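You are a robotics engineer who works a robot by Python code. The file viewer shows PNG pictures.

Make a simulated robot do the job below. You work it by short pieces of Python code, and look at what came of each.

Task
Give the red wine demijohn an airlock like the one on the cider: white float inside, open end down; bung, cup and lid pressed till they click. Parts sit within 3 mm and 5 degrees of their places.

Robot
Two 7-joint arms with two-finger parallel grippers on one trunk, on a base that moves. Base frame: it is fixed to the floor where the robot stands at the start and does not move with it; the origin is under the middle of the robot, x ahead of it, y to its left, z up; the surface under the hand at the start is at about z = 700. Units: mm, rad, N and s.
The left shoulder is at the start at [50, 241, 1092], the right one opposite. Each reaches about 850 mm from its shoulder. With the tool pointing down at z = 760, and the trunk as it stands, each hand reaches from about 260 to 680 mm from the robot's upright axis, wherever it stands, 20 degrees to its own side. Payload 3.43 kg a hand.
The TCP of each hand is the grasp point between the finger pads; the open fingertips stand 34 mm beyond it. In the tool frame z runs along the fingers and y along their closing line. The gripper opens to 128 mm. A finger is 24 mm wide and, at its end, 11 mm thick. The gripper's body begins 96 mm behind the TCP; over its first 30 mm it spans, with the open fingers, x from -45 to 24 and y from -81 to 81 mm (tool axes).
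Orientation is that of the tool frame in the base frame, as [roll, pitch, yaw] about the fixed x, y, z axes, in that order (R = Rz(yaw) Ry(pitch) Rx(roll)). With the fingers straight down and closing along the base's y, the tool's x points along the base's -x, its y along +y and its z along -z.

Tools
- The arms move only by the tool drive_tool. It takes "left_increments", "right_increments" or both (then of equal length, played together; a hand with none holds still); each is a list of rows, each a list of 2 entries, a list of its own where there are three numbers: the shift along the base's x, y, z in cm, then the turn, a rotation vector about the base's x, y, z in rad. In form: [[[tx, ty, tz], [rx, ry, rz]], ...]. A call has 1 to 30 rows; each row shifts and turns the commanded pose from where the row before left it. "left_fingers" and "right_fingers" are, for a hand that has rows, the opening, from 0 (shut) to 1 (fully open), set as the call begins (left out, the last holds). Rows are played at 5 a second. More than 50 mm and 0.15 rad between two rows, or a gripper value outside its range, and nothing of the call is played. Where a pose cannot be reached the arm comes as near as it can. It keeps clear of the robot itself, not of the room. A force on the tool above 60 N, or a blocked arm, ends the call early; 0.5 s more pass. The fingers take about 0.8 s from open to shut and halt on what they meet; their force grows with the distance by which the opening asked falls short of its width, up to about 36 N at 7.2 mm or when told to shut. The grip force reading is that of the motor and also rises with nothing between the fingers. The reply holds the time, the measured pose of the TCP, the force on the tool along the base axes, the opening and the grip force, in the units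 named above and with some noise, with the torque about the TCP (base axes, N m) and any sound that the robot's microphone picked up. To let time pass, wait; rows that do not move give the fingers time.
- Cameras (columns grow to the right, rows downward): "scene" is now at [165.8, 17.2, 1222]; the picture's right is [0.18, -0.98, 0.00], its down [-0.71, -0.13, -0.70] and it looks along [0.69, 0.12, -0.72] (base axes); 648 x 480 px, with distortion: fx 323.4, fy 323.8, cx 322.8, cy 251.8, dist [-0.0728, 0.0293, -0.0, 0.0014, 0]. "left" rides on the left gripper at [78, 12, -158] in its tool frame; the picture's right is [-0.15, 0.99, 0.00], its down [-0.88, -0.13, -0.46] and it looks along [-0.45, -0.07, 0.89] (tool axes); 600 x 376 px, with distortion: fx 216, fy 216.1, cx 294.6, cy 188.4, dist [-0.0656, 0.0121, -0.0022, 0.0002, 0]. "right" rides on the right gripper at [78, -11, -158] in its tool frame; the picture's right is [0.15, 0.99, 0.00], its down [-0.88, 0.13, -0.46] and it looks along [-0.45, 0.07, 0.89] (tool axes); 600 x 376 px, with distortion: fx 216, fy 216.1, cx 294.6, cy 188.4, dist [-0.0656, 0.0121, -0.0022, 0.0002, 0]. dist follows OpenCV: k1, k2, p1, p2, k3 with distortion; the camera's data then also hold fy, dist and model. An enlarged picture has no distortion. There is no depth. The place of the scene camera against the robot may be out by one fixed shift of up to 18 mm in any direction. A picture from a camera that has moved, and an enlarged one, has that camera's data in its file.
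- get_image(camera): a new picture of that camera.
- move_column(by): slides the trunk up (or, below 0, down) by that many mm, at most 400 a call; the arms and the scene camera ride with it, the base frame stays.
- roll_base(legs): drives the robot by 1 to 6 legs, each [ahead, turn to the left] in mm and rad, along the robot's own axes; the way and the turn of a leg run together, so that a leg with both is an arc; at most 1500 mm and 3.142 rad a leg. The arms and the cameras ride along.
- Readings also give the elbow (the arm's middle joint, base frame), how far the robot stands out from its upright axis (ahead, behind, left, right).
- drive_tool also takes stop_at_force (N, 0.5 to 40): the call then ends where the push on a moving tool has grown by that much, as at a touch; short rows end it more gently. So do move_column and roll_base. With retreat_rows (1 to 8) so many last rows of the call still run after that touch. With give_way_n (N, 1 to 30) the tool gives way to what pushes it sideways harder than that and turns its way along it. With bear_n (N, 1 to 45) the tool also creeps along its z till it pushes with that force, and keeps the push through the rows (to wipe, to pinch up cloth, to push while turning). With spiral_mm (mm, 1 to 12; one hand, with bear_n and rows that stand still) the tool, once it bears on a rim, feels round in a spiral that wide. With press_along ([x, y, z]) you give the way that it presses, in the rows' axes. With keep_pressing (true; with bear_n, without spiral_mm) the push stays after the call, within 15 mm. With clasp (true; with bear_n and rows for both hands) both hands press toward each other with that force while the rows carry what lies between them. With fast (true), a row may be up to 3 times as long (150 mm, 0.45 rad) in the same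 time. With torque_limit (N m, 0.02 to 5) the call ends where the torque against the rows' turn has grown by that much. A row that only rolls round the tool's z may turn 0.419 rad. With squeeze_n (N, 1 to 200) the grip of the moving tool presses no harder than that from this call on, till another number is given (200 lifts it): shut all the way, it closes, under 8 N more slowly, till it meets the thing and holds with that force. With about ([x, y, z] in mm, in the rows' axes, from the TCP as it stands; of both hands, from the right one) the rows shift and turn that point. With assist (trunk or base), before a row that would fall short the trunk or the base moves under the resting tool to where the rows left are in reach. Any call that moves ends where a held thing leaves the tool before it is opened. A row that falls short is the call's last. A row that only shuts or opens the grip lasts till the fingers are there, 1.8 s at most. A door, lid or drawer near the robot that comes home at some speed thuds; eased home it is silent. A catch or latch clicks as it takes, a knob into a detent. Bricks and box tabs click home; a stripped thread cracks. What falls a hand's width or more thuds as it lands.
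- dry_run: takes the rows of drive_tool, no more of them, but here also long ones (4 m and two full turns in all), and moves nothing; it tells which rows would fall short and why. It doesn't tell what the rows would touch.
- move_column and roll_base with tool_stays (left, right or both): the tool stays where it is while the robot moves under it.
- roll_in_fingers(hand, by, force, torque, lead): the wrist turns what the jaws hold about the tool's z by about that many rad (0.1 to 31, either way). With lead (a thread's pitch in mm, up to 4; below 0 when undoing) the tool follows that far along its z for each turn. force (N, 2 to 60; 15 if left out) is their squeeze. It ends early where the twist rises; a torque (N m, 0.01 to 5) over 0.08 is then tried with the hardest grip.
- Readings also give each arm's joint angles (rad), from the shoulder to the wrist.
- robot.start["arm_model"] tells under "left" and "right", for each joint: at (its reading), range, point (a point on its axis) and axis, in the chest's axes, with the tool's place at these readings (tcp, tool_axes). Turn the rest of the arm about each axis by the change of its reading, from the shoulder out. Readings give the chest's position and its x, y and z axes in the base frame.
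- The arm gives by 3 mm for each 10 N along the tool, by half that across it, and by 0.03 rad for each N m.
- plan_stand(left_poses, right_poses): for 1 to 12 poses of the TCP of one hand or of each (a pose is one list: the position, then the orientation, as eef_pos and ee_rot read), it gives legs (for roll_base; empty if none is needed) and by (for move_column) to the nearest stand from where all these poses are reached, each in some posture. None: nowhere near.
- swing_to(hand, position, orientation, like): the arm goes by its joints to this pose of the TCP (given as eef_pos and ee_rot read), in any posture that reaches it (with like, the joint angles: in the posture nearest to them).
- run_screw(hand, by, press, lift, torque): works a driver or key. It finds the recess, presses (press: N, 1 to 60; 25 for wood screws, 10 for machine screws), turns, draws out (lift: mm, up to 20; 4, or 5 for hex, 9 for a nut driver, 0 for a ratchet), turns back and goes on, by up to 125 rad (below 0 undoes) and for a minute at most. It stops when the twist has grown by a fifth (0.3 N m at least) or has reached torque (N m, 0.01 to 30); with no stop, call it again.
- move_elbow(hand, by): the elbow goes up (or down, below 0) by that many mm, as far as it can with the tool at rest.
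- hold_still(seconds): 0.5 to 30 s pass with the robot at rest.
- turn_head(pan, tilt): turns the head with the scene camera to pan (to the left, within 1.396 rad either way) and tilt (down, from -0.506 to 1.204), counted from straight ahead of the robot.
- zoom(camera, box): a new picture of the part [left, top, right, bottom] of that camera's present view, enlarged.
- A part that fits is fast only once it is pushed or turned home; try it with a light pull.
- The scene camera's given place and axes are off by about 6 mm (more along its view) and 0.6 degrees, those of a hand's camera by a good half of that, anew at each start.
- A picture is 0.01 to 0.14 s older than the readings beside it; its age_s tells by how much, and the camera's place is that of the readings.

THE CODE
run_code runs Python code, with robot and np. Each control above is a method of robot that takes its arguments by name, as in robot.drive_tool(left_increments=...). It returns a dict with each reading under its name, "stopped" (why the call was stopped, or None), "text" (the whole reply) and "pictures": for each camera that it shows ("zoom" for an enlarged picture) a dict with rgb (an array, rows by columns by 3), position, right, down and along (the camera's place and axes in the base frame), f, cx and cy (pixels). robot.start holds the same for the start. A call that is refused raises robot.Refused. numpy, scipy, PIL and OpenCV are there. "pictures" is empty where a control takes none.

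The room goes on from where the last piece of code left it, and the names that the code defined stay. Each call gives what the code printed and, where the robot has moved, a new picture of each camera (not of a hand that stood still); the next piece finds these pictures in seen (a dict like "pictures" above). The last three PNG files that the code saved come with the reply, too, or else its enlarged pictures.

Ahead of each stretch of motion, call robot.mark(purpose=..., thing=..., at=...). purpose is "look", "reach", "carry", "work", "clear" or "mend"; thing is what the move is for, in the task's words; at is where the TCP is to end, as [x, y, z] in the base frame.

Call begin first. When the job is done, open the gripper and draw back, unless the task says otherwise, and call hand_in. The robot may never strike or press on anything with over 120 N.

Request:
begin()

```text
The code runs in /workdir/runs/start0.
time_s: 0.0
left_eef_pos: [321.1, 189.2, 1146.6]
left_ee_rot: [3.141, 0.002, -3.14]
left_ft_force: [-0.7, 0.1, 0.1]
left_ft_torque: [0.01, 0.0, -0.01]
left_grip_width: 128.1
left_grasp_force: 0.1
left_joint angles: [2.239, 0.761, -1.381, 1.843, 2.276, -2.011, 1.299]
left_elbow: [234.6, 441.3, 1244.2]
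right_eef_pos: [582.7, -177.9, 1143.1]
right_ee_rot: [-3.14, 0.001, 3.141]
right_ft_force: [-0.6, -0.3, 0.0]
right_ft_torque: [-0.05, -0.01, -0.04]
right_grip_width: 128.0
right_grasp_force: 0.1
right_joint angles: [2.096, 0.045, -1.791, 0.314, 1.925, -2.011, 0.29]
right_elbow: [323.6, -236.3, 1244.8]
trunk travel left (down, up): [-264.0, 137.0]
robot x, y, heading: [-0.9, -0.9, 0.003]
stands out: [629.0, 280.0, 506.0, 298.0]
chest position: [0.9, 0.5, 1092.6]
chest axes: [[1.0, 0.0, 0.0], [0.0, 1.0, 0.0], [0.0, 0.0, 1.0]]
head pan, tilt: [0.178, 0.799]
at 0 s; pictures: scene, right, left
```

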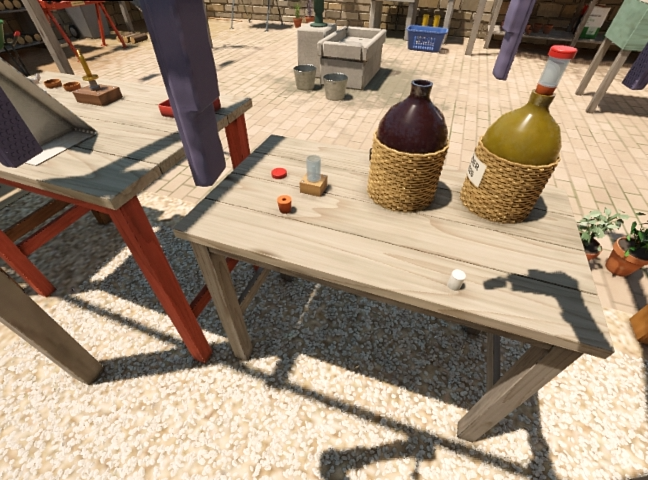

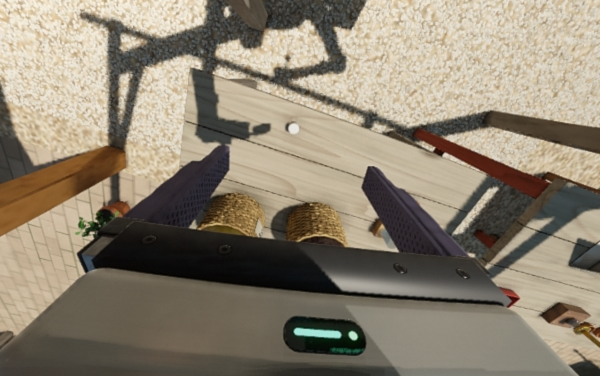

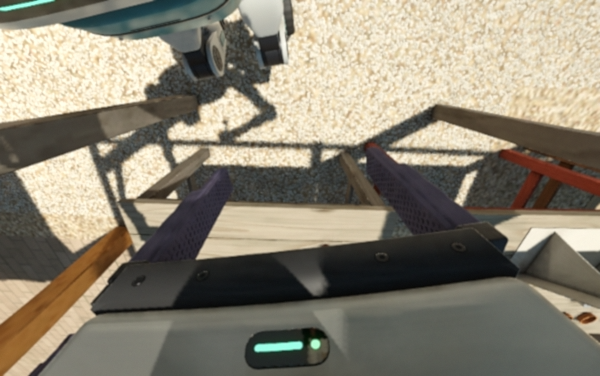

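```python
from PIL import Image
import cv2, json
print(robot.start.keys())
for k,v in robot.start.items():
    if k not in('pictures','text'): print(k, v)
p=robot.start['pictures']['scene']
print({k:v for k,v in p.items() if k!='rgb'})
z1=robot.zoom(camera='scene',box=[255,140,355,225])
z2=robot.zoom(camera='scene',box=[500,30,610,130])
z3=robot.zoom(camera='scene',box=[420,245,500,305])
for i,z in enumerate([z1,z2,z3]):
    q=z['pictures']['zoom']; print({k:v for k,v in q.items() if k!='rgb'}, q['rgb'].shape)
```

```text
dict_keys(['stopped', 'text', 'time_s', 'left_eef_pos', 'left_ee_rot', 'left_ft_force', 'left_ft_torque', 'left_grip_width', 'left_grasp_force', 'left_joint angles', 'left_elbow', 'right_eef_pos', 'right_ee_rot', 'right_ft_force', 'right_ft_torque', 'right_grip_width', 'right_grasp_force', 'right_joint angles', 'right_elbow', 'trunk travel left (down, up)', 'robot x, y, heading', 'stands out', 'chest position', 'chest axes', 'head pan, tilt', 'pictures', 'arm_model'])
stopped None
time_s 0.0
left_eef_pos [321.1, 189.2, 1146.6]
left_ee_rot [3.141, 0.002, -3.14]
left_ft_force [-0.7, 0.1, 0.1]
left_ft_torque [0.01, 0.0, -0.01]
left_grip_width 128.1
left_grasp_force 0.1
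left_joint angles [2.239, 0.761, -1.381, 1.843, 2.276, -2.011, 1.299]
left_elbow [234.6, 441.3, 1244.2]
right_eef_pos [582.7, -177.9, 1143.1]
right_ee_rot [-3.14, 0.001, 3.141]
right_ft_force [-0.6, -0.3, 0.0]
right_ft_torque [-0.05, -0.01, -0.04]
right_grip_width 128.0
right_grasp_force 0.1
right_joint angles [2.096, 0.045, -1.791, 0.314, 1.925, -2.011, 0.29]
right_elbow [323.6, -236.3, 1244.8]
trunk travel left (down, up) [-264.0, 137.0]
robot x, y, heading [-0.9, -0.9, 0.003]
stands out [629.0, 280.0, 506.0, 298.0]
chest position [0.9, 0.5, 1092.6]
chest axes [[1.0, 0.0, 0.0], [0.0, 1.0, 0.0], [0.0, 0.0, 1.0]]
head pan, tilt [0.178, 0.799]
arm_model {'left': {'at': [2.23978, 0.76027, -1.38038, 1.84359, 2.27539, -2.0101, 1.29765], 'range': [[-1.15192, 2.96706], [-0.40143, 2.56563], [-2.56563, 2.56563], [0.03491, 2.51327], [-2.86234, 2.86234], [-2.00713, 2.00713], [-3.00197, 3.00197]], 'point': [[50.0, 176.7, 0.0], [50.0, 241.1, 0.0], [102.9, 305.2, 41.8], [234.5, 440.5, 150.7], [271.2, 366.4, 203.3], [321.2, 188.7, 290.2], [321.2, 188.6, 235.2]], 'axis': [[0.0, -1.0, 0.0], [-0.6202, 0.0, 0.7845], [-0.5685, -0.6891, -0.4494], [0.7113, -0.1371, -0.6894], [-0.245, 0.8709, -0.426], [-0.9627, -0.2706, 0.0002], [0.0, 0.0008, 1.0]], 'slides': [False, False, False, False, False, False, False], 'tcp': [321.2, 188.5, 54.2], 'tool_axes': [[-1.0, -0.001, 0.0], [-0.001, 1.0, -0.0008], [0.0, -0.0008, -1.0]]}, 'right': {'at': [2.09684, 0.04538, -1.79053, 0.31468, 1.92423, -2.0101, 0.28972], 'range': [[-1.15192, 2.96706], [-0.40143, 2.56563], [-2.56563, 2.56563], [0.03491, 2.51327], [-2.86234, 2.86234], [-2.00713, 2.00713], [-3.00197, 3.00197]], 'point': [[50.0, -176.8, 0.0], [50.0, -241.2, 0.0], [130.3, -245.4, 46.6], [320.8, -235.7, 152.1], [406.6, -229.7, 199.3], [583.5, -177.0, 286.0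], [583.5, -177.0, 231.0]], 'axis': [[0.0, -1.0, 0.0], [0.502, 0.0, -0.8648], [0.864, -0.0454, 0.5015], [-0.4814, 0.2178, 0.849], [0.8673, 0.2586, 0.4254], [0.2857, -0.9583, 0.0001], [0.0002, 0.0, -1.0]], 'slides': [False, False, False, False, False, False, False], 'tcp': [583.5, -177.0, 50.0], 'tool_axes': [[-1.0, 0.0, -0.0002], [0.0, 1.0, 0.0], [0.0002, 0.0, -1.0]]}}
{'position': array([ 165.8,   17.2, 1222. ]), 'right': array([ 0.1769, -0.9842,  0.    ]), 'down': array([-0.7054, -0.1268, -0.6974]), 'along': array([ 0.6864,  0.1234, -0.7167]), 'f': 323.4, 'cx': 322.8, 'cy': 251.8, 'fy': 323.8, 'dist': array([-0.0728,  0.0293, -0.    ,  0.0014,  0.    ]), 'model': 'radial', 'age_s': 0.025}
{'position': array([ 165.8,   17.2, 1222. ]), 'right': array([ 0.1769, -0.9842,  0.    ]), 'down': array([-0.7054, -0.1268, -0.6974]), 'along': array([ 0.6864,  0.1234, -0.7167]), 'f': 1805.7, 'cx': 425.2, 'cy': 630.7, 'age_s': 0.025} (481, 648, 3)
{'position': array([ 165.8,   17.2, 1222. ]), 'right': array([ 0.1769, -0.9842,  0.    ]), 'down': array([-0.7054, -0.1268, -0.6974]), 'along': array([ 0.6864,  0.1234, -0.7167]), 'f': 1462.7, 'cx': -764.1, 'cy': 1046.1, 'age_s': 0.025} (481, 648, 3)
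{'position': array([ 165.8,   17.2, 1222. ]), 'right': array([ 0.1769, -0.9842,  0.    ]), 'down': array([-0.7054, -0.1268, -0.6974]), 'along': array([ 0.6864,  0.1234, -0.7167]), 'f': 2527.0, 'cx': -763.4, 'cy': 55.9, 'age_s': 0.025} (481, 648, 3)
at 0 s; pictures: 002_zoom.png, 003_zoom.png, 004_zoom.png
```

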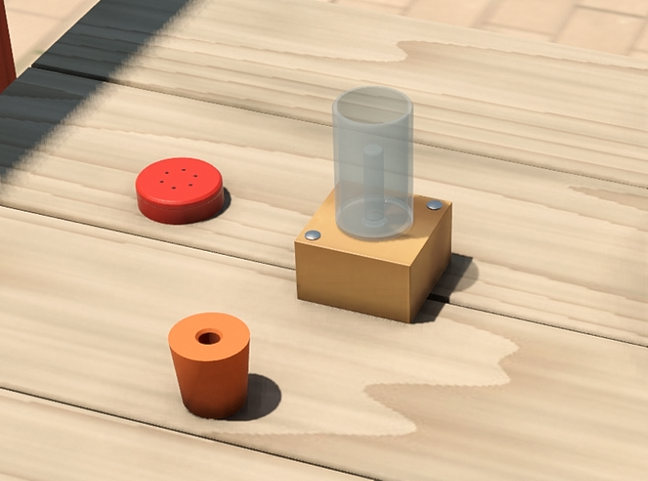

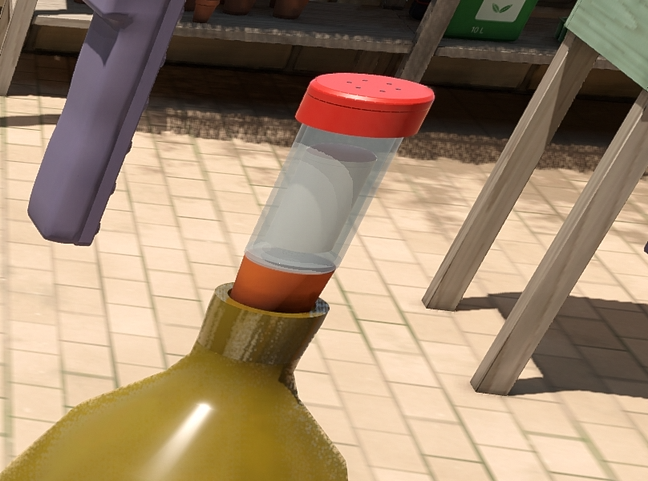

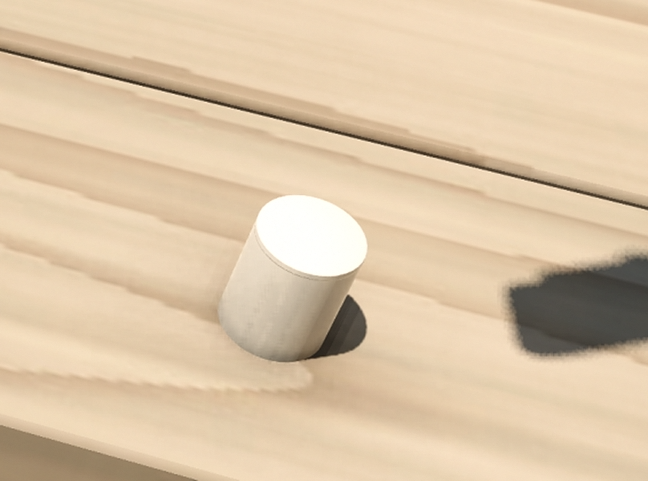

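```python
Z={}
def zm(name,cam,box):
    r=robot.zoom(camera=cam,box=box); q=r['pictures']['zoom']; Z[name]=q
    Image.fromarray(q['rgb']).save(f'z_{name}.png'); return q
Z['parts']=z1['pictures']['zoom'];Z['cider']=z2['pictures']['zoom'];Z['float']=z3['pictures']['zoom']
zm('neck','scene',[390,65,455,115])
zm('jars','scene',[350,60,580,230])
zm('right_float','right',[250,95,340,155])
```

```text
at 0 s; pictures: z_neck.png, z_jars.png, z_right_float.png
```

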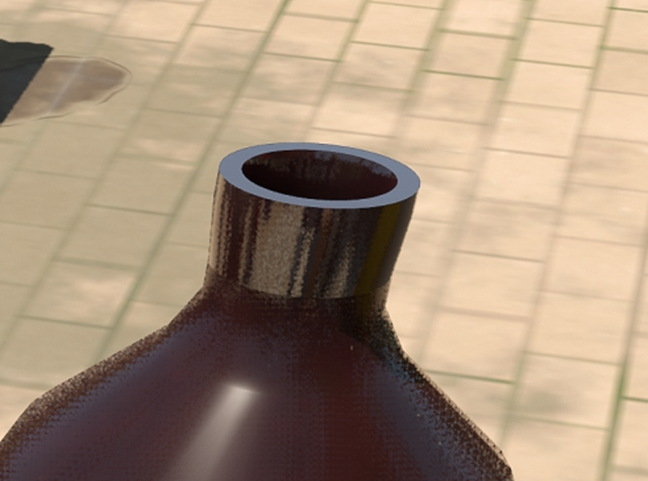

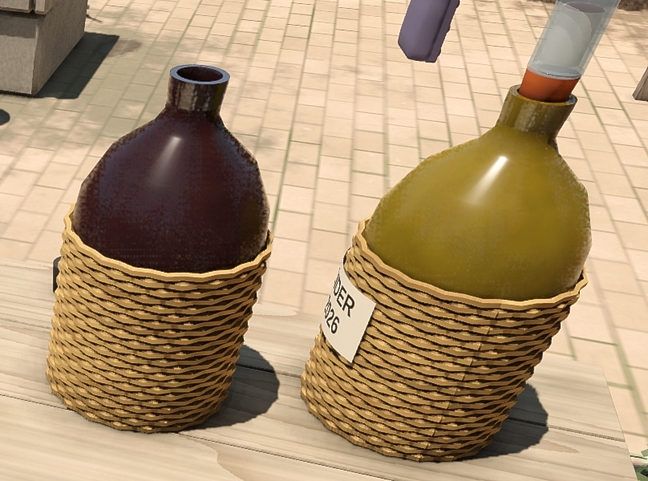

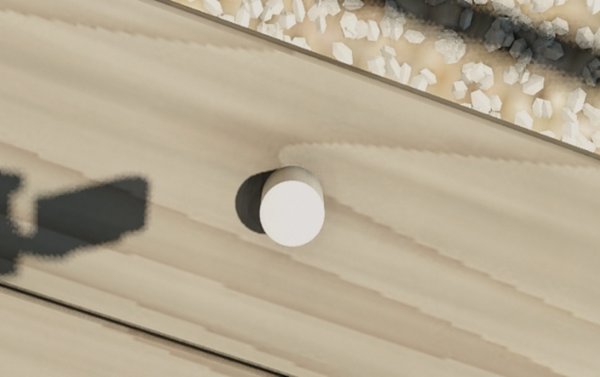

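```python
def ray(q,u,v):
    fx=q['f']; fy=q.get('fy',fx)
    if 'dist' in q and q.get('dist') is not None:
        K=np.array([[fx,0,q['cx']],[0,fy,q['cy']],[0,0,1.]])
        x,y=cv2.undistortPointsIter(np.array([[[u,v]]],float),K,np.array(q['dist'],float),None,None,(3,50,1e-9))[0,0]
    else:
        x=(u-q['cx'])/fx; y=(v-q['cy'])/fy
    d=np.array(q['along'])+x*np.array(q['right'])+y*np.array(q['down'])
    return np.array(q['position'],float), d/np.linalg.norm(d)
def atz(q,u,v,z):
    o,d=ray(q,u,v); return o+d*(z-o[2])/d[2]
def proj(q,P):
    P=np.atleast_2d(P)-np.array(q['position']); 
    x=P@np.array(q['right']);y=P@np.array(q['down']);z=P@np.array(q['along'])
    x=x/z;y=y/z
    if q.get('dist') is not None:
        k1,k2,p1,p2,k3=q['dist']; r2=x*x+y*y; s=1+k1*r2+k2*r2*r2+k3*r2**3
        x,y=x*s+2*p1*x*y+p2*(r2+2*x*x), y*s+p1*(r2+2*y*y)+2*p2*x*y
    return np.c_[q['f']*x+q['cx'], q.get('fy',q['f'])*y+q['cy']]
def tri(*rs):
    A=np.zeros((3,3));b=np.zeros(3)
    for o,d in rs:
        M=np.eye(3)-np.outer(d,d);A+=M;b+=M@o
    p=np.linalg.solve(A,b)
    return p,[np.linalg.norm(np.cross(p-o,d)) for o,d in rs]
print(tri(ray(Z['float'],311.5,236),ray(Z['right_float'],292.5,213.5)))
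print('float bottom',[atz(Z['float'],274,320,z) for z in (700,)])
for z in (690,700,710):
    print(z,'bung base',atz(Z['parts'],215,398,z),'lid',atz(Z['parts'],181,200,z),'block',atz(Z['parts'],297,299,z),atz(Z['parts'],411,322,z),atz(Z['parts'],450,262,z))
# table corners
s=robot.start['pictures']['scene']
for uv in [(175,230),(271,136),(613,350),(567,190)]:
    print(uv,atz(s,*uv,700))
r=robot.start['pictures']['right']
print(tri(ray(s,613,350),ray(r,191,68)))
```

```text
(array([ 620.52404929, -174.88862858,  733.60029708]), [np.float64(2.255595687894573), np.float64(2.255595687894571)])
float bottom [array([ 618.85571092, -177.09372806,  700.        ])]
690 bung base [808.03652651 233.03845991 690.        ] lid [968.8250398  294.38324187 690.        ] block [891.97451508 212.94621666 690.        ] [883.12197903 153.27098025 690.        ] [937.31827762 142.97316994 690.        ]
700 bung base [795.96441135 228.981346   700.        ] lid [953.73058417 289.17303056 700.        ] block [878.32461818 209.2667765  700.        ] [869.63848318 150.71325506 700.        ] [922.81605436 140.60901261 700.        ]
710 bung base [783.89229619 224.92423209 710.        ] lid [938.63612853 283.96281924 710.        ] block [864.67472128 205.58733634 710.        ] [856.15498734 148.15552987 710.        ] [908.31383109 138.24485529 710.        ]
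(175, 230) [674.89583821 477.15252771 700.        ]
(271, 136) [1191.68367356  386.83718878  700.        ]
(613, 350) [ 515.96376545 -448.29734726  700.        ]
(567, 190) [1034.28813403 -540.68387769  700.        ]
(array([ 515.45163156, -447.43776134,  700.82127789]), [np.float64(0.11950852231541222), np.float64(0.11950852231540463)])
at 0 s; pictures: none, as the robot has not moved
```

```python
def circ(c,r,n=72):
    t=np.linspace(0,2*np.pi,n,endpoint=False)
    return np.c_[c[0]+r*np.cos(t),c[1]+r*np.sin(t),np.full(n,c[2])]
def fitc(P):
    P=np.array(P);A=np.c_[2*P[:,0],2*P[:,1],np.ones(len(P))];b=(P[:,:2]**2).sum(1)
    s=np.linalg.lstsq(A,b,rcond=None)[0];r=np.sqrt(s[2]+s[0]**2+s[1]**2)
    return s[:2].round(1),round(r,2),np.abs(np.linalg.norm(P[:,:2]-s[:2],axis=1)-r).max().round(2)
J=Z['jars']
print('red base',fitc([atz(J,u,v,700) for u,v in [(49,385),(70,410),(110,428),(150,432),(190,424),(218,406)]]))
print('cider base',fitc([atz(J,u,v,700) for u,v in [(303,395),(325,428),(370,452),(420,461),(460,452),(487,436)]]))
for z in (960,980,1000,1020,1040):
    print(z,atz(Z['neck'],319,174.5,z), np.linalg.norm(atz(Z['neck'],218,169,z)-atz(Z['neck'],421,181,z)), atz(Z['cider'],271,302,z))
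P=Z['parts']
for z in (725,730,735,740):
    print(z,'bungtop',atz(P,209,336,z),np.linalg.norm(atz(P,169,336,z)-atz(P,249.5,336,z)))
for z in (708,712,716):
    print(z,'lidtop',atz(P,179,180,z),np.linalg.norm(atz(P,136,181,z)-atz(P,222,179,z)))
for z in (730,735,740):
    print(z,'blocktop',atz(P,295,241,z),atz(P,409,266,z),atz(P,452,203,z),'cupbase',atz(P,374,218,z))
for z in (790,800,810,820):
    print(z,'cuptop',atz(P,373,105,z),np.linalg.norm(atz(P,333,105,z)-atz(P,413,105,z)))
print(np.linalg.norm(atz(Z['right_float'],260,213,733.6)-atz(Z['right_float'],325.5,213,733.6)))
```

```text
red base (array([929.4, -59.5]), np.float64(88.44), np.float64(1.53))
cider base (array([ 928.3, -310.7]), np.float64(84.7), np.float64(3.82))
960 [1017.14305432  -72.30627961  960.        ] 51.90842442922016 [1013.09514725 -350.96691607  960.        ]
980 [952.15503491 -65.47373918 980.        ] 47.94594928195145 [ 948.41612838 -322.86257133  980.        ]
1000 [ 887.16701549  -58.64119875 1000.        ] 43.98347413468273 [ 883.73710951 -294.75822659 1000.        ]
1020 [ 822.17899608  -51.80865833 1020.        ] 40.020998987414025 [ 819.05809063 -266.65388185 1020.        ]
1040 [ 757.19097667  -44.9761179  1040.        ] 36.058523840145305 [ 754.37907176 -238.54953712 1040.        ]
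725 bungtop [809.09695276 233.13251952 725.        ] 36.75048494839525
730 bungtop [802.62515243 230.96016016 730.        ] 36.38076175977964
735 bungtop [796.1533521  228.78780081 735.        ] 36.011038571163915
740 bungtop [789.68155177 226.61544146 740.        ] 35.641315382548335
708 lidtop [959.91465573 291.18003707 708.        ] 44.97051912703006
712 lidtop [953.73477514 289.0478967  712.        ] 44.62055399763692
716 lidtop [947.55489455 286.91575634 716.        ] 44.27058886824358
730 blocktop [883.46388416 209.8771667  730.        ] [872.62825647 152.05779871 730.        ] [929.52582461 141.04598601 730.        ] cupbase [909.66758944 176.36082861 730.        ]
735 blocktop [876.170552   207.91906541 735.        ] [865.44504248 150.68729262 735.        ] [921.7643833  139.78738859 735.        ] cupbase [902.10795947 174.74334052 735.        ]
740 blocktop [868.87721984 205.96096412 740.        ] [858.26182849 149.31678654 740.        ] [914.002942   138.52879117 740.        ] cupbase [894.54832949 173.12585242 740.        ]
790 cuptop [911.48979615 175.95675895 790.        ] 37.259514031464064
800 cuptop [894.22845827 172.28183397 800.        ] 36.39702528073571
810 cuptop [876.9671204 168.606909  810.       ] 35.53453653000743
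820 cuptop [859.70578253 164.93198402 820.        ] 34.67204777927906
27.40919349412144
at 0 s; pictures: none, as the robot has not moved
```

```python
zm('base','left',[0,0,330,200])
zm('under','scene',[150,200,648,480])
L=robot.start['pictures']['left']; print({k:v for k,v in L.items() if k!='rgb'})
for uv in [(205,78),(272,65),(130,40),(60,42),(0,38)]:
    print(uv,[atz(L,*uv,z).round() for z in (0,100,200,300)])
print('legs',atz(s,243,359,0),atz(s,468,440,0),atz(s,205,362,0),atz(s,92,382,0))
def down(p,yaw=0): return list(p)+[np.pi,0,np.pi+yaw]
lp=[down([796,229,755],-.3),down([901,174,810],-.3),down([954,289,736],-.3),down([929,-61,1030],-.5),down([929,-61,1120],-.5)]
rp=[down([620,-175,755],0),down([929,-61,1110],.3)]
print(robot.plan_stand(left_poses=lp,right_poses=rp))
print(robot.plan_stand(left_poses=lp))
```

```text
{'position': array([ 244.1,  199.9, 1305. ]), 'right': array([ 1.448e-01,  9.895e-01, -1.000e-04]), 'down': array([ 0.8801, -0.1288,  0.4571]), 'along': array([ 0.4523, -0.0663, -0.8894]), 'f': 216.0, 'cx': 294.6, 'cy': 188.4, 'fy': 216.1, 'dist': array([-0.0656,  0.0121, -0.0022,  0.0002,  0.    ]), 'model': 'radial', 'age_s': 0.02}
(205, 78) [array([ 164., -286.,    0.]), array([ 170., -249.,  100.]), array([ 176., -211.,  200.]), array([ 182., -174.,  300.])]
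(272, 65) [array([160.,  90.,   0.]), array([166.,  99., 100.]), array([173., 107., 200.]), array([179., 115., 300.])]
(130, 40) [array([ -81., -626.,    0.]), array([ -56., -563.,  100.]), array([ -31., -500.,  200.]), array([  -6., -436.,  300.])]
(60, 42) [array([ -142., -1015.,     0.]), array([-112., -922.,  100.]), array([ -83., -829.,  200.]), array([ -53., -736.,  300.])]
(0, 38) [array([ -209., -1329.,     0.]), array([ -174., -1212.,   100.]), array([ -139., -1095.,   200.]), array([-105., -978.,  300.])]
legs [ 6.87307691e+02  4.37685922e+02 -2.27373675e-13] [ 537.4511835  -421.84569863    0.        ] [645.59940409 584.41410268   0.        ] [480.0930674  989.65528119   0.        ]
{'stopped': None, 'text': 'legs: [[0.0, 0.166], [456.2, 0.0], [0.0, -0.428]]\nby: 100.0', 'legs': [[0.0, 0.166], [456.2, 0.0], [0.0, -0.428]], 'by': 100.0, 'pictures': {}}
{'stopped': None, 'text': 'legs: [[375.0, 0.0], [0.0, -0.524]]\nby: 100.0', 'legs': [[375.0, 0.0], [0.0, -0.524]], 'by': 100.0, 'pictures': {}}
at 0 s; pictures: scene, z_base.png, z_under.png
```

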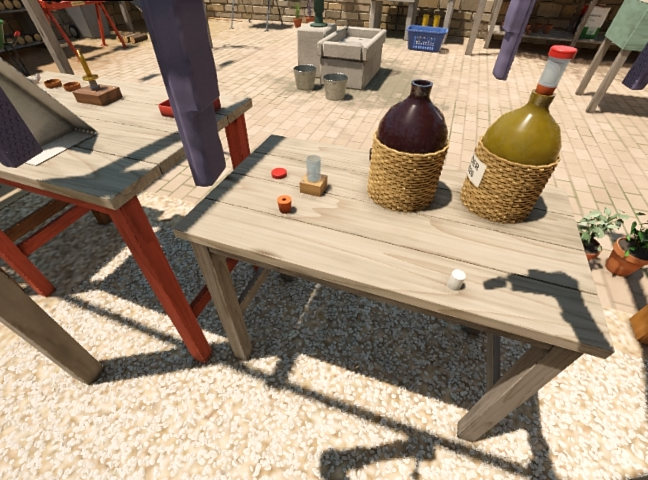

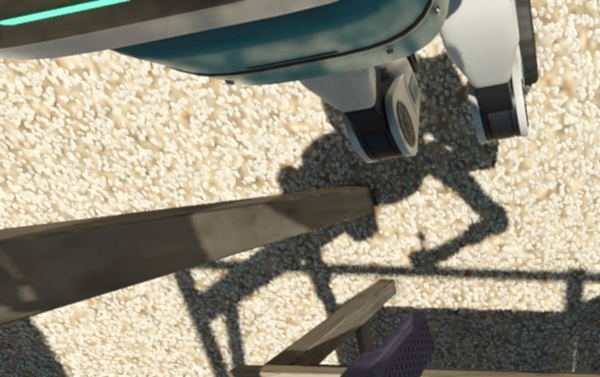

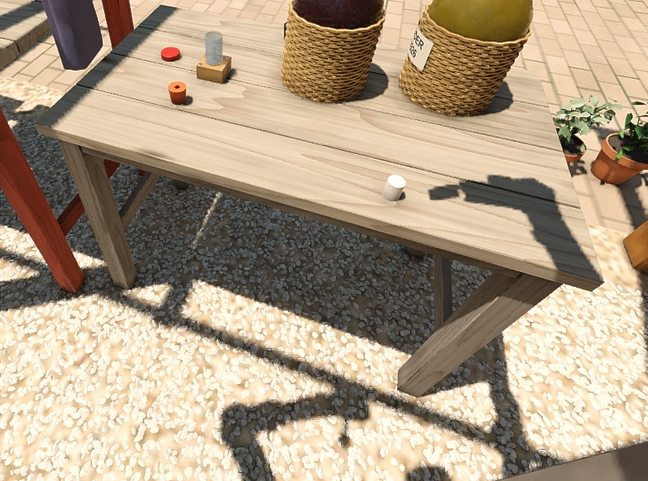

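```python
R0=robot.start['pictures']['right']
print('dark post foot',atz(L,196,98,0),atz(L,196,113,0))
for uv in [(196,98),(100,108),(0,124),(196,113),(100,143),(0,174)]:
    o,d=ray(L,*uv); print(uv,d.round(3), 'az',np.degrees(np.arctan2(d[1],d[0])).round(1))
print('orange foot',atz(L,126,236,0),atz(R0,123,160,0))
print('left post foot',atz(L,436,112,0),atz(R0,490,118,0),atz(s,92,382,0))
print('table leg',atz(L,203,156,0),atz(s,468,440,0))
zm('r_top','right',[0,0,400,250])
zm('l_top','left',[150,0,330,100])
zm('s_br','scene',[400,290,648,480])
```

```text
dark post foot [ 254.6312182  -369.85396096    0.        ] [ 333.80197432 -397.43735948    0.        ]
(196, 98) [ 0.007 -0.4   -0.916] az -88.9
(100, 108) [-0.021 -0.668 -0.744] az -91.8
(0, 124) [-0.025 -0.823 -0.567] az -91.8
(196, 113) [ 0.062 -0.415 -0.908] az -81.5
(100, 143) [ 0.087 -0.7   -0.709] az -82.9
(0, 174) [ 0.098 -0.854 -0.512] az -83.4
orange foot [ 1140.46994346 -1303.7162339      0.        ] [ 1125.66932483 -1239.33147045     0.        ]
left post foot [ 528.11501567 1003.34641983    0.        ] [ 518.4613174  1014.21345313    0.        ] [480.0930674  989.65528119   0.        ]
table leg [ 593.81675245 -442.44299821    0.        ] [ 537.4511835  -421.84569863    0.        ]
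at 0 s; pictures: z_r_top.png, z_l_top.png, z_s_br.png
```

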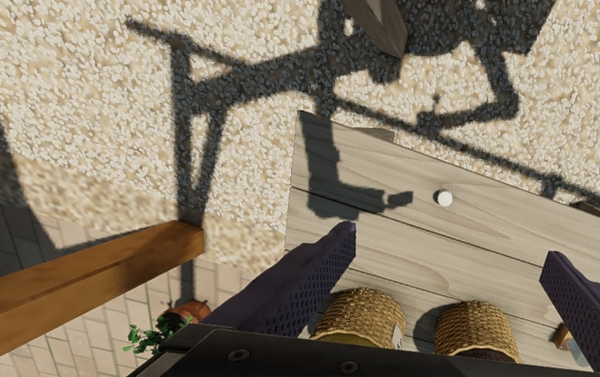

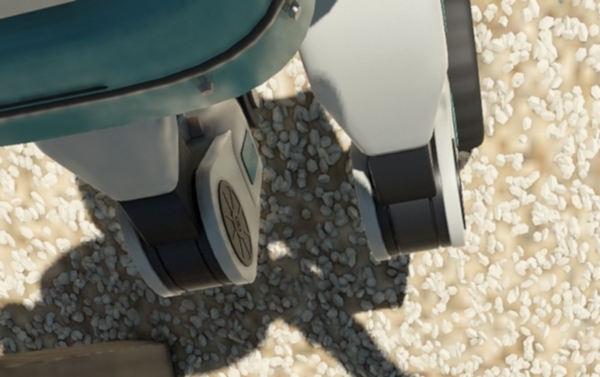

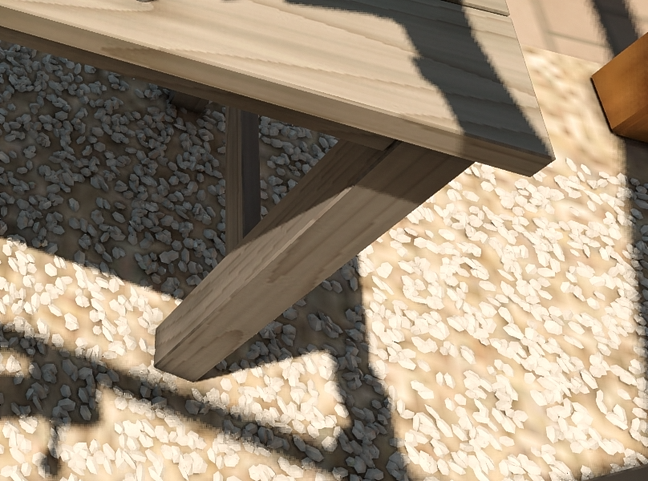

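```python
from scipy.spatial.transform import Rotation as Rot, Slerp
from scipy.optimize import least_squares
q=Z['r_top']
print('post in right cam',[atz(q,*uv,0).round() for uv in [(403,58),(385,52),(407,35)]])
for uv in [(403,58),(385,52),(350,15),(335,0),(398,5)]:
    o,d=ray(q,*uv); print(uv,[(o+d*(z-o[2])/d[2]).round() for z in (0,500)])
AM=robot.start['arm_model']
def fk(h,qq):
    m=AM[h];T=np.eye(4);pts=[]
    for i in range(7):
        a=np.array(m['axis'][i]);a=a/np.linalg.norm(a);p=np.array(m['point'][i])
        pts.append(T[:3,:3]@p+T[:3,3])
        Ri=Rot.from_rotvec(a*(qq[i]-m['at'][i])).as_matrix();Ti=np.eye(4);Ti[:3,:3]=Ri;Ti[:3,3]=p-Ri@p
        T=T@Ti
    return T[:3,:3]@np.array(m['tcp'])+T[:3,3], T[:3,:3]@np.array(m['tool_axes']).T, pts
def Rdown(yaw=0,tilt=0):
    return Rot.from_euler('z',yaw).as_matrix()@Rot.from_euler('y',-tilt).as_matrix()@np.diag([-1.,1,-1])
def ik(h,p,R,q0=None,mar=0.05):
    m=AM[h];rg=np.array(m['range']);lo=rg[:,0]+mar;hi=rg[:,1]-mar
    q0=np.clip(np.array(m['at'] if q0 is None else q0),lo+1e-3,hi-1e-3)
    def f(x):
        a,b,_=fk(h,x);return np.r_[a-p,200*Rot.from_matrix(b@R.T).as_rotvec(),0.3*(x-q0)]
    r=least_squares(f,q0,bounds=(lo,hi));return r.x,np.linalg.norm(r.fun[:6])
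def test(bx,by,hd,dz):
    Rb=Rot.from_euler('z',hd).as_matrix();c=np.array([bx,by,1092.6+dz])
    print('stand',bx,by,hd,dz,'edge',round((593-bx)*.986+by*.169))
    for h,p,yw in [('left',[796,229,760],-.3),('left',[901,174,810],-.3),('left',[954,289,736],-.3),('left',[929,-61,1020],-.6),('left',[929,-61,1140],-.6),('right',[929,-61,1135],.2),('right',[929,-61,1090],.2)]:
        x,e=ik(h,Rb.T@(np.array(p)-c),Rb.T@Rdown(yw),q0=[1.6,.5,-1.5,1.2,1.7,-1.7,.5])
        print('  ',h,p,round(e,1),x.round(2),(Rb@fk(h,x)[2][3]+c).round())
test(400,50,-.17,120);test(410,70,-.22,120)
```

```text
post in right cam [array([ 308., -373.,    0.]), array([ 300., -437.,    0.]), array([ 242., -364.,    0.])]
(403, 58) [array([ 308., -373.,    0.]), array([ 384., -302.,  500.])]
(385, 52) [array([ 300., -437.,    0.]), array([ 379., -341.,  500.])]
(350, 15) [array([ 217., -559.,    0.]), array([ 328., -416.,  500.])]
(335, 0) [array([ 186., -608.,    0.]), array([ 309., -446.,  500.])]
(398, 5) [array([ 168., -401.,    0.]), array([ 298., -319.,  500.])]
stand 400 50 -0.17 120 edge 199
   left [796, 229, 760] 0.0 [ 1.09  0.95 -1.74  1.94  1.08 -1.18  0.98] [ 702.  486. 1119.]
   left [901, 174, 810] 0.0 [ 1.26  0.7  -1.67  1.59  1.32 -1.29  0.81] [ 755.  421. 1135.]
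   left [954, 289, 736] 0.0 [ 1.15  0.77 -1.69  1.22  1.41 -1.09  0.38] [ 736.  441. 1114.]
   left [929, -61, 1020] 0.0 [ 1.64 -0.01 -1.54  0.98  1.61 -1.64  0.56] [ 791.  205. 1235.]
   left [929, -61, 1140] 0.0 [ 1.85 -0.08 -1.46  0.79  1.71 -1.82  0.47] [ 773.  184. 1299.]
   right [929, -61, 1135] 0.0 [ 1.83  0.06 -1.46  0.95  1.71 -1.82  0.55] [ 704. -245. 1294.]
   right [929, -61, 1090] 0.0 [ 1.75  0.09 -1.49  1.04  1.68 -1.75  0.59] [ 708. -257. 1271.]
stand 410 70 -0.22 120 edge 192
   left [796, 229, 760] 0.0 [ 1.07  0.97 -1.73  2.    1.04 -1.19  1.08] [ 728.  496. 1117.]
   left [901, 174, 810] 0.0 [ 1.25  0.74 -1.66  1.66  1.3  -1.29  0.9 ] [ 778.  434. 1134.]
   left [954, 289, 736] 0.0 [ 1.14  0.83 -1.7   1.34  1.37 -1.08  0.49] [ 755.  462. 1118.]
   left [929, -61, 1020] 0.0 [ 1.64  0.02 -1.54  1.03  1.61 -1.64  0.63] [ 811.  215. 1235.]
   left [929, -61, 1140] 0.0 [ 1.85 -0.05 -1.46  0.85  1.72 -1.82  0.55] [ 793.  196. 1298.]
   right [929, -61, 1135] 0.0 [ 1.83  0.06 -1.46  0.97  1.72 -1.82  0.53] [ 699. -239. 1294.]
   right [929, -61, 1090] 0.0 [ 1.75  0.09 -1.48  1.05  1.68 -1.75  0.56] [ 702. -250. 1271.]
at 0 s; pictures: none, as the robot has not moved
```

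```python
c=np.array([0.9,.5,1092.6])
x=np.array(AM['right']['at'])
for p in [[590,-177,1100],[600,-176,1020],[610,-176,940],[620,-175,860],[620,-175,800],[620,-175,756]]:
    x,e=ik('right',np.array(p)-c,Rdown(0),q0=x,mar=0.0)
    pts=fk('right',x)[2]
    print(p,round(e,1),x.round(2),[(a+c).round() for a in pts[2:5]], np.linalg.norm(pts[5]-pts[1]).round())
r=robot.dry_run(right_increments=[[[3.7,0.3,-28],[0,0,0]],[[0,0,-10.5],[0,0,0]]])
print(r)
```

```text
[590, -177, 1100] 0.0 [ 2.06  0.18 -1.78  0.59  1.94 -1.9   0.43] [array([ 132., -257., 1135.]), array([ 326., -277., 1233.]), array([ 414., -257., 1270.])] 595.0
[600, -176, 1020] 0.0 [ 1.95  0.28 -1.8   0.81  1.92 -1.73  0.52] [array([ 134., -266., 1126.]), array([ 335., -306., 1201.]), array([ 425., -276., 1223.])] 577.0
[610, -176, 940] 0.0 [ 1.83  0.3  -1.84  0.88  1.88 -1.59  0.55] [array([ 137., -269., 1115.]), array([ 344., -315., 1165.]), array([ 436., -282., 1172.])] 569.0
[620, -175, 860] 0.0 [ 1.7   0.28 -1.87  0.84  1.84 -1.46  0.53] [array([ 139., -267., 1104.]), array([ 352., -309., 1125.]), array([ 445., -277., 1119.])] 573.0
[620, -175, 800] 0.0 [ 1.6   0.27 -1.89  0.82  1.81 -1.36  0.52] [array([ 140., -265., 1095.]), array([ 355., -304., 1094.]), array([ 447., -274., 1079.])] 576.0
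[620, -175, 756] 0.0 [ 1.52  0.24 -1.91  0.76  1.79 -1.3   0.5 ] [array([ 141., -263., 1088.]), array([ 356., -296., 1069.]), array([ 447., -268., 1048.])] 582.0
{'stopped': None, 'text': 'every row is in reach', 'every row is in reach': '', 'pictures': {}}
at 0 s; pictures: scene
```

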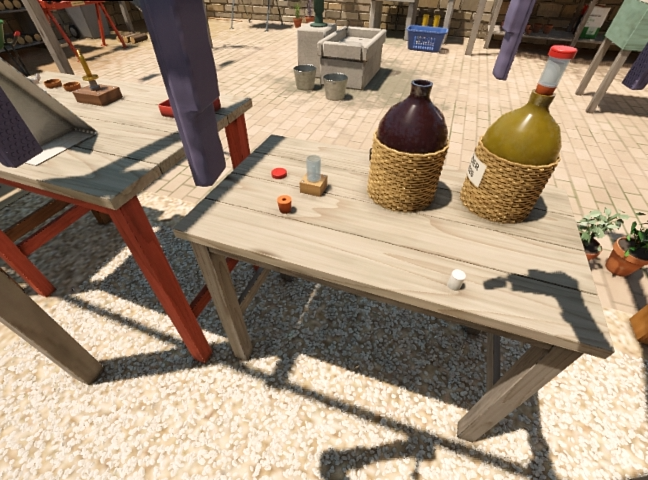

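```python
from scipy.optimize import fsolve
def arcs(legs):
    x=y=h=0
    for s_,a in legs:
        ch=s_*np.sinc(a/2/np.pi); x+=ch*np.cos(h+a/2); y+=ch*np.sin(h+a/2); h+=a
    return x,y,h
sol=fsolve(lambda v:np.array(arcs([[v[0],v[1]],[v[0],-.17-v[1]]])[:2])-[400,35],[200,.2])
legs=[[float(sol[0]),float(sol[1])],[float(sol[0]),float(-.17-sol[1])]];print(legs)
S0=s
robot.mark(purpose='reach',thing='bung',at=[749,167,1267])
r=robot.move_column(by=120);print(r['stopped'])
r=robot.roll_base(legs=legs);print(r['text'])
last=r
```

```text
[[202.00242353102024, 0.2593475391238965], [202.00242353102024, -0.42934753912389656]]
None
time_s: 5.3
left_eef_pos: [749.3, 171.0, 1266.6]
left_ee_rot: [-3.14, 0.001, 2.981]
left_ft_force: [-0.5, -0.3, 0.7]
left_ft_torque: [-0.01, -0.01, -0.03]
left_grip_width: 128.1
left_grasp_force: 0.0
left_joint angles: [2.239, 0.759, -1.379, 1.843, 2.276, -2.011, 1.299]
left_elbow: [702.5, 432.0, 1363.2]
right_eef_pos: [948.5, -231.6, 1262.0]
right_ee_rot: [3.141, 0.0, 2.978]
right_ft_force: [0.4, -0.4, -0.2]
right_ft_torque: [-0.04, -0.02, -0.01]
right_grip_width: 128.0
right_grasp_force: 0.1
right_joint angles: [2.093, 0.044, -1.768, 0.309, 1.902, -2.016, 0.29]
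right_elbow: [680.8, -249.4, 1367.0]
trunk travel left (down, up): [-383.0, 18.0]
robot x, y, heading: [402.2, 36.2, -0.167]
stands out: [628.0, 280.0, 506.0, 297.0]
chest position: [401.2, 36.3, 1213.3]
chest axes: [[0.9869, -0.1611, 0.0004], [0.1611, 0.9869, -0.0001], [-0.0003, 0.0002, 1.0]]
head pan, tilt: [0.178, 0.799]
at 5 s; pictures: scene, right, left
```

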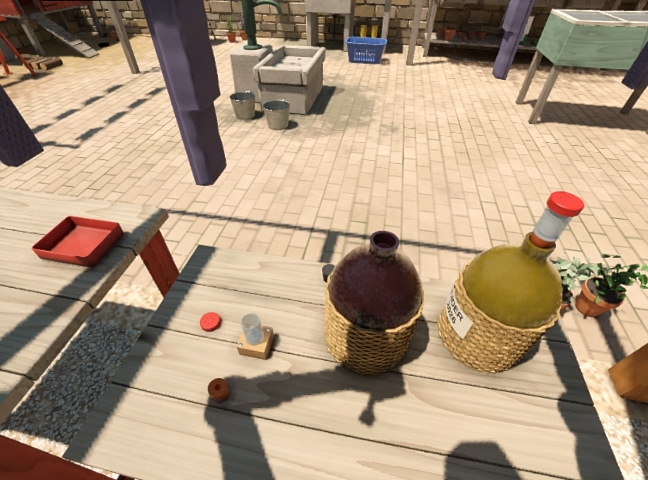

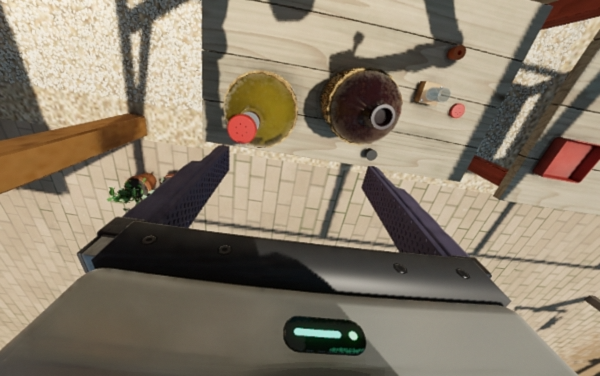

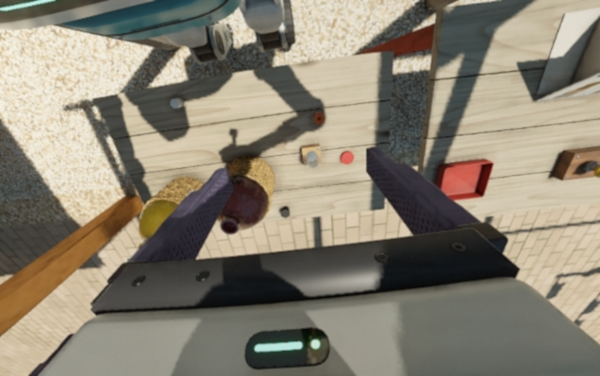

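```python
zm('s1_parts','scene',[185,300,295,410])
zm('r1_dark','right',[340,90,420,170])
zm('l1_parts','left',[285,100,375,175])
```

```text
at 5 s; pictures: z_s1_parts.png, z_r1_dark.png, z_l1_parts.png
```

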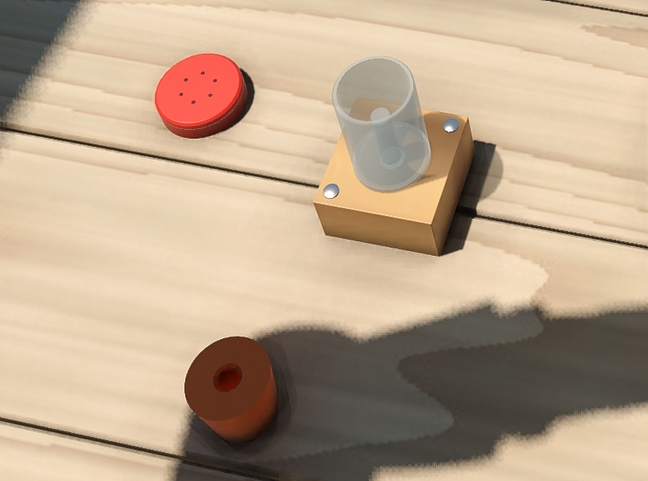

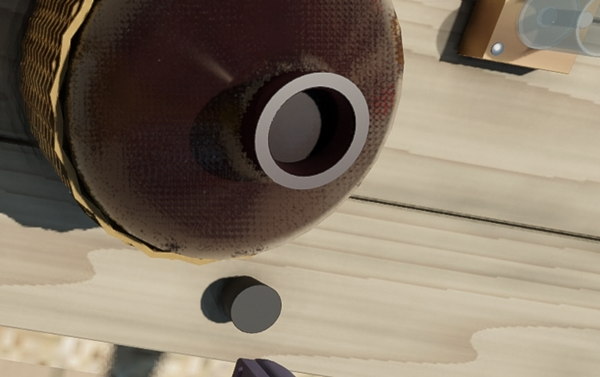

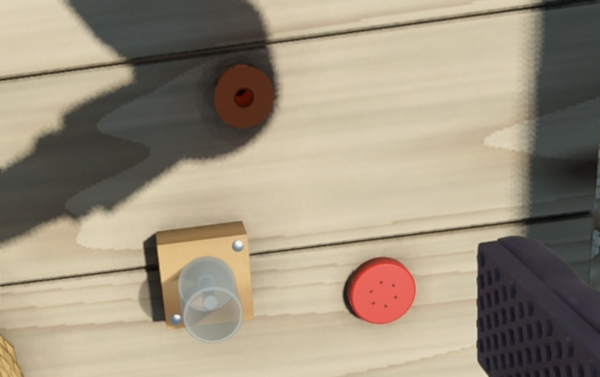

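```python
zm('s1_neck','scene',[357,222,411,262])
zm('s1_cider','scene',[510,185,600,265])
zm('r1_parts','right',[400,35,490,125])
```

```text
at 5 s; pictures: z_s1_neck.png, z_s1_cider.png, z_r1_parts.png
```

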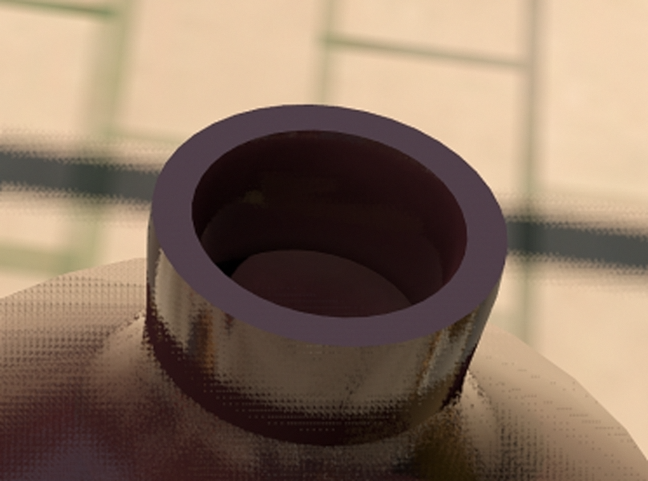

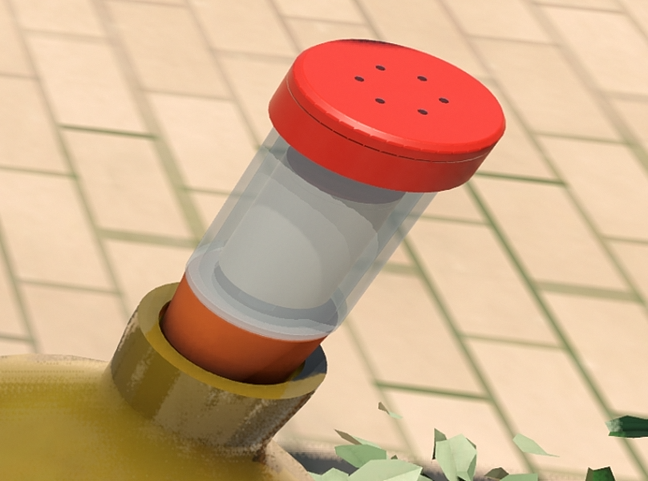

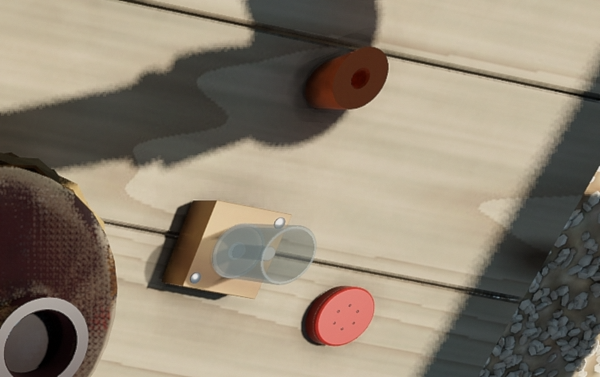

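```python
zm('l1_neck','left',[205,205,260,245]); zm('l1_float','left',[150,85,205,122]); zm('r1_cider','right',[215,100,275,150])
obs={
'bung':[('parts',209,336),('s1_parts',227.5,377.5),('l1_parts',244,97),('r1_parts',360,78.5)],
'lid':[('parts',179.5,179),('s1_parts',198,88),('l1_parts',384,294),('r1_parts',346,317)],
'cup':[('parts',373,105),('s1_parts',373.5,90.5),('l1_parts',212,314),('r1_parts',289,254.5)],
'screw1':[('parts',312.5,235),('s1_parts',331,190.5),('l1_parts',238,245.5),('r1_parts',279.5,222.5)],
'screw2':[('parts',434.5,204),('s1_parts',451,125.5),('l1_parts',176,319),('r1_parts',195.5,277)],
'neck':[('neck',319,174.5),('s1_neck',329,222),('r1_dark',312,130.5)],
}
for k,v in obs.items():
    p,e=tri(*[ray(Z[a],u,w) for a,u,w in v]);print(k,p.round(1),np.round(e,1))
```

```text
bung [800.8 231.8 733.3] [2.3 1.6 2.1 3.2]
lid [963.  293.6 709.3] [3.  1.7 3.3 3.7]
cup [909.7 176.9 793.7] [2.8 1.8 2.6 3.8]
screw1 [891.7 204.4 731.4] [2.6 1.4 2.8 3.4]
screw2 [928.7 150.7 731.6] [2.5 1.7 3.2 3.5]
neck [936.4 -62.5 988. ] [3.2 2.8 3.6]
at 5 s; pictures: z_l1_neck.png, z_l1_float.png, z_r1_cider.png
```

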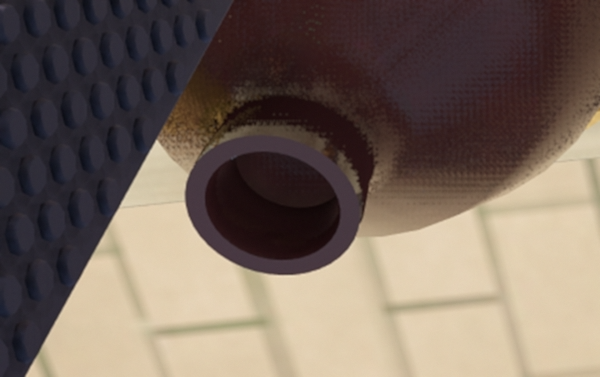

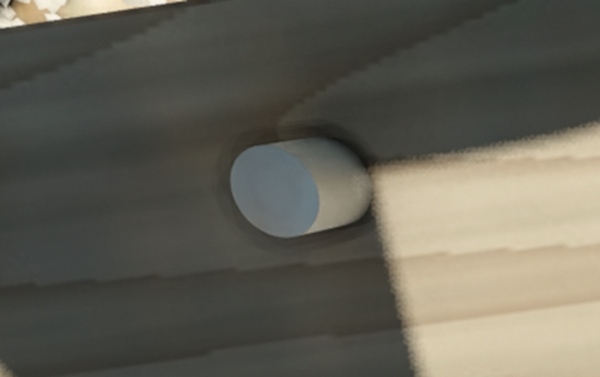

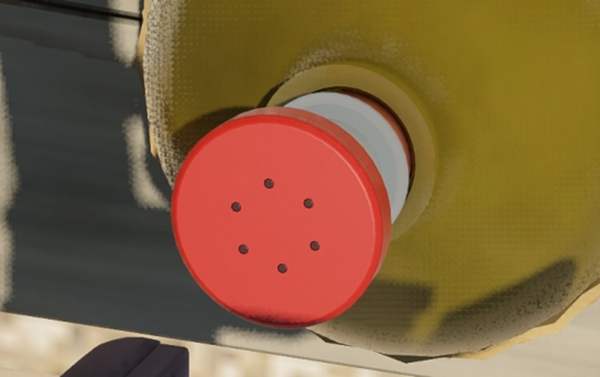

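```python
CAM={}
for k in Z:
    CAM[k]='scene' if k in('parts','cider','float','neck','jars','under','s_br') or k.startswith('s1') else ('left' if k.startswith('l') or k=='base' else 'right')
obs['neck'].append(('l1_neck',273.5,204))
obs['float']=[('float',311.5,236),('right_float',292.5,213.5),('l1_float',274.5,191)]
obs['ciderlid']=[('cider',373.5,87.5),('s1_cider',401,89.5),('r1_cider',275.5,225.5)]
E={c:np.zeros(6) for c in('scene','left','right')}
def corr(q,e):
    M=np.c_[q['right'],q['down'],q['along']]
    u_,_,vt=np.linalg.svd(M);M=u_@vt
    M2=M@Rot.from_rotvec(e[3:]).as_matrix()
    q2=dict(q);q2.update(position=np.array(q['position'])+M@e[:3],right=M2[:,0],down=M2[:,1],along=M2[:,2]);return q2
def C(name): return corr(Z[name],E[CAM[name]])
PT={}
def BA(extra=None,verbose=True):
    names=list(obs);cams=list(E)
    poses=sorted({(CAM[a],)+tuple(np.round(Z[a]['position']/6)) for v in obs.values() for a,_,_ in v})
    pid={a:poses.index((CAM[a],)+tuple(np.round(Z[a]['position']/6))) for v in obs.values() for a,_,_ in v}
    P0=[tri(*[ray(Z[a],u,w) for a,u,w in obs[k]])[0] for k in names]
    x0=np.r_[np.zeros(18),np.zeros(6*len(poses)),np.ravel(P0)];n0=18+6*len(poses)
    sg={'scene':[8,8,9,.008,.008,.008],'left':[2,2,3,.004,.004,.004],'right':[2,2,3,.004,.004,.004]}
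    def f(x):
        e={c:x[6*i:6*i+6] for i,c in enumerate(cams)};r=[]
        for c in cams:r+=list(e[c]/sg[c])
        pe=x[18:n0].reshape(-1,6);r+=list((pe/[.4,.4,.4,.001,.001,.001]).ravel())
        for i,k in enumerate(names):
            P=x[n0+3*i:n0+3+3*i]
            for a,u,w in obs[k]: r+=list((proj(corr(Z[a],e[CAM[a]]+pe[pid[a]]),P)[0]-[u,w])/1.0)
        if extra:r+=list(extra(e,{k:x[n0+3*i:n0+3+3*i] for i,k in enumerate(names)}))
        return np.array(r)
    sol=least_squares(f,x0,x_scale=np.r_[np.tile([1,1,1,.002,.002,.002],3+len(poses)),np.ones(3*len(names))])
    cov=np.linalg.inv(sol.jac.T@sol.jac);sd=np.sqrt(np.diag(cov))
    for i,c in enumerate(cams):
        E[c]=sol.x[6*i:6*i+6]
        if verbose:print(c,E[c][:3].round(1),E[c][3:].round(4),'+-',sd[6*i:6*i+3].round(1))
    for i,k in enumerate(names):
        PT[k]=sol.x[n0+3*i:n0+3+3*i]
        if verbose:print(k,PT[k].round(1),'+-',sd[n0+3*i:n0+3+3*i].round(1))
    print('chi2',round(2*sol.cost,1),'dof',len(sol.fun)-len(sol.x))
BA()
def dia(n,a,b,z): return np.linalg.norm(atz(C(n),*a,z)-atz(C(n),*b,z)).round(1)
print('bung',dia('l1_parts',(214,97),(274,97),PT['bung'][2]),'hole',dia('l1_parts',(234,97),(254,97),PT['bung'][2]))
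print('neck',dia('s1_neck',(151,205),(508,245),PT['neck'][2]),dia('s1_neck',(192,207),(467,238),PT['neck'][2]))
print('cup',dia('s1_parts',(333,97),(414,84),PT['cup'][2]))
```

```text
scene [-8.3  3.2 -2. ] [ 0.0088  0.0067 -0.0008] +- [2.2 2.1 2.3]
left [-0.3 -1.1  0.1] [0.002  0.0013 0.0001] +- [1.7 1.7 2.3]
right [-0.7  1.4  0.1] [ 0.0022  0.0004 -0.0001] +- [1.6 1.6 2.2]
bung [800.3 233.3 737.1] +- [2.4 2.5 2.5]
lid [961.6 294.  714.4] +- [2.7 2.8 2.7]
cup [908.6 178.4 797.7] +- [2.4 2.4 2.5]
screw1 [890.9 205.7 735.7] +- [2.5 2.6 2.6]
screw2 [927.6 152.1 736.2] +- [2.5 2.5 2.6]
neck [937.  -60.3 991.2] +- [2.  1.9 2.2]
float [ 620.8 -173.7  735.8] +- [2.2 2.1 2.9]
ciderlid [ 941.1 -317.2 1073.1] +- [1.9 1.7 2.5]
chi2 12.3 dof 36
bung 37.2 hole 12.4
neck 47.0 36.2
cup 37.0
at 5 s; pictures: none, as the robot has not moved
```

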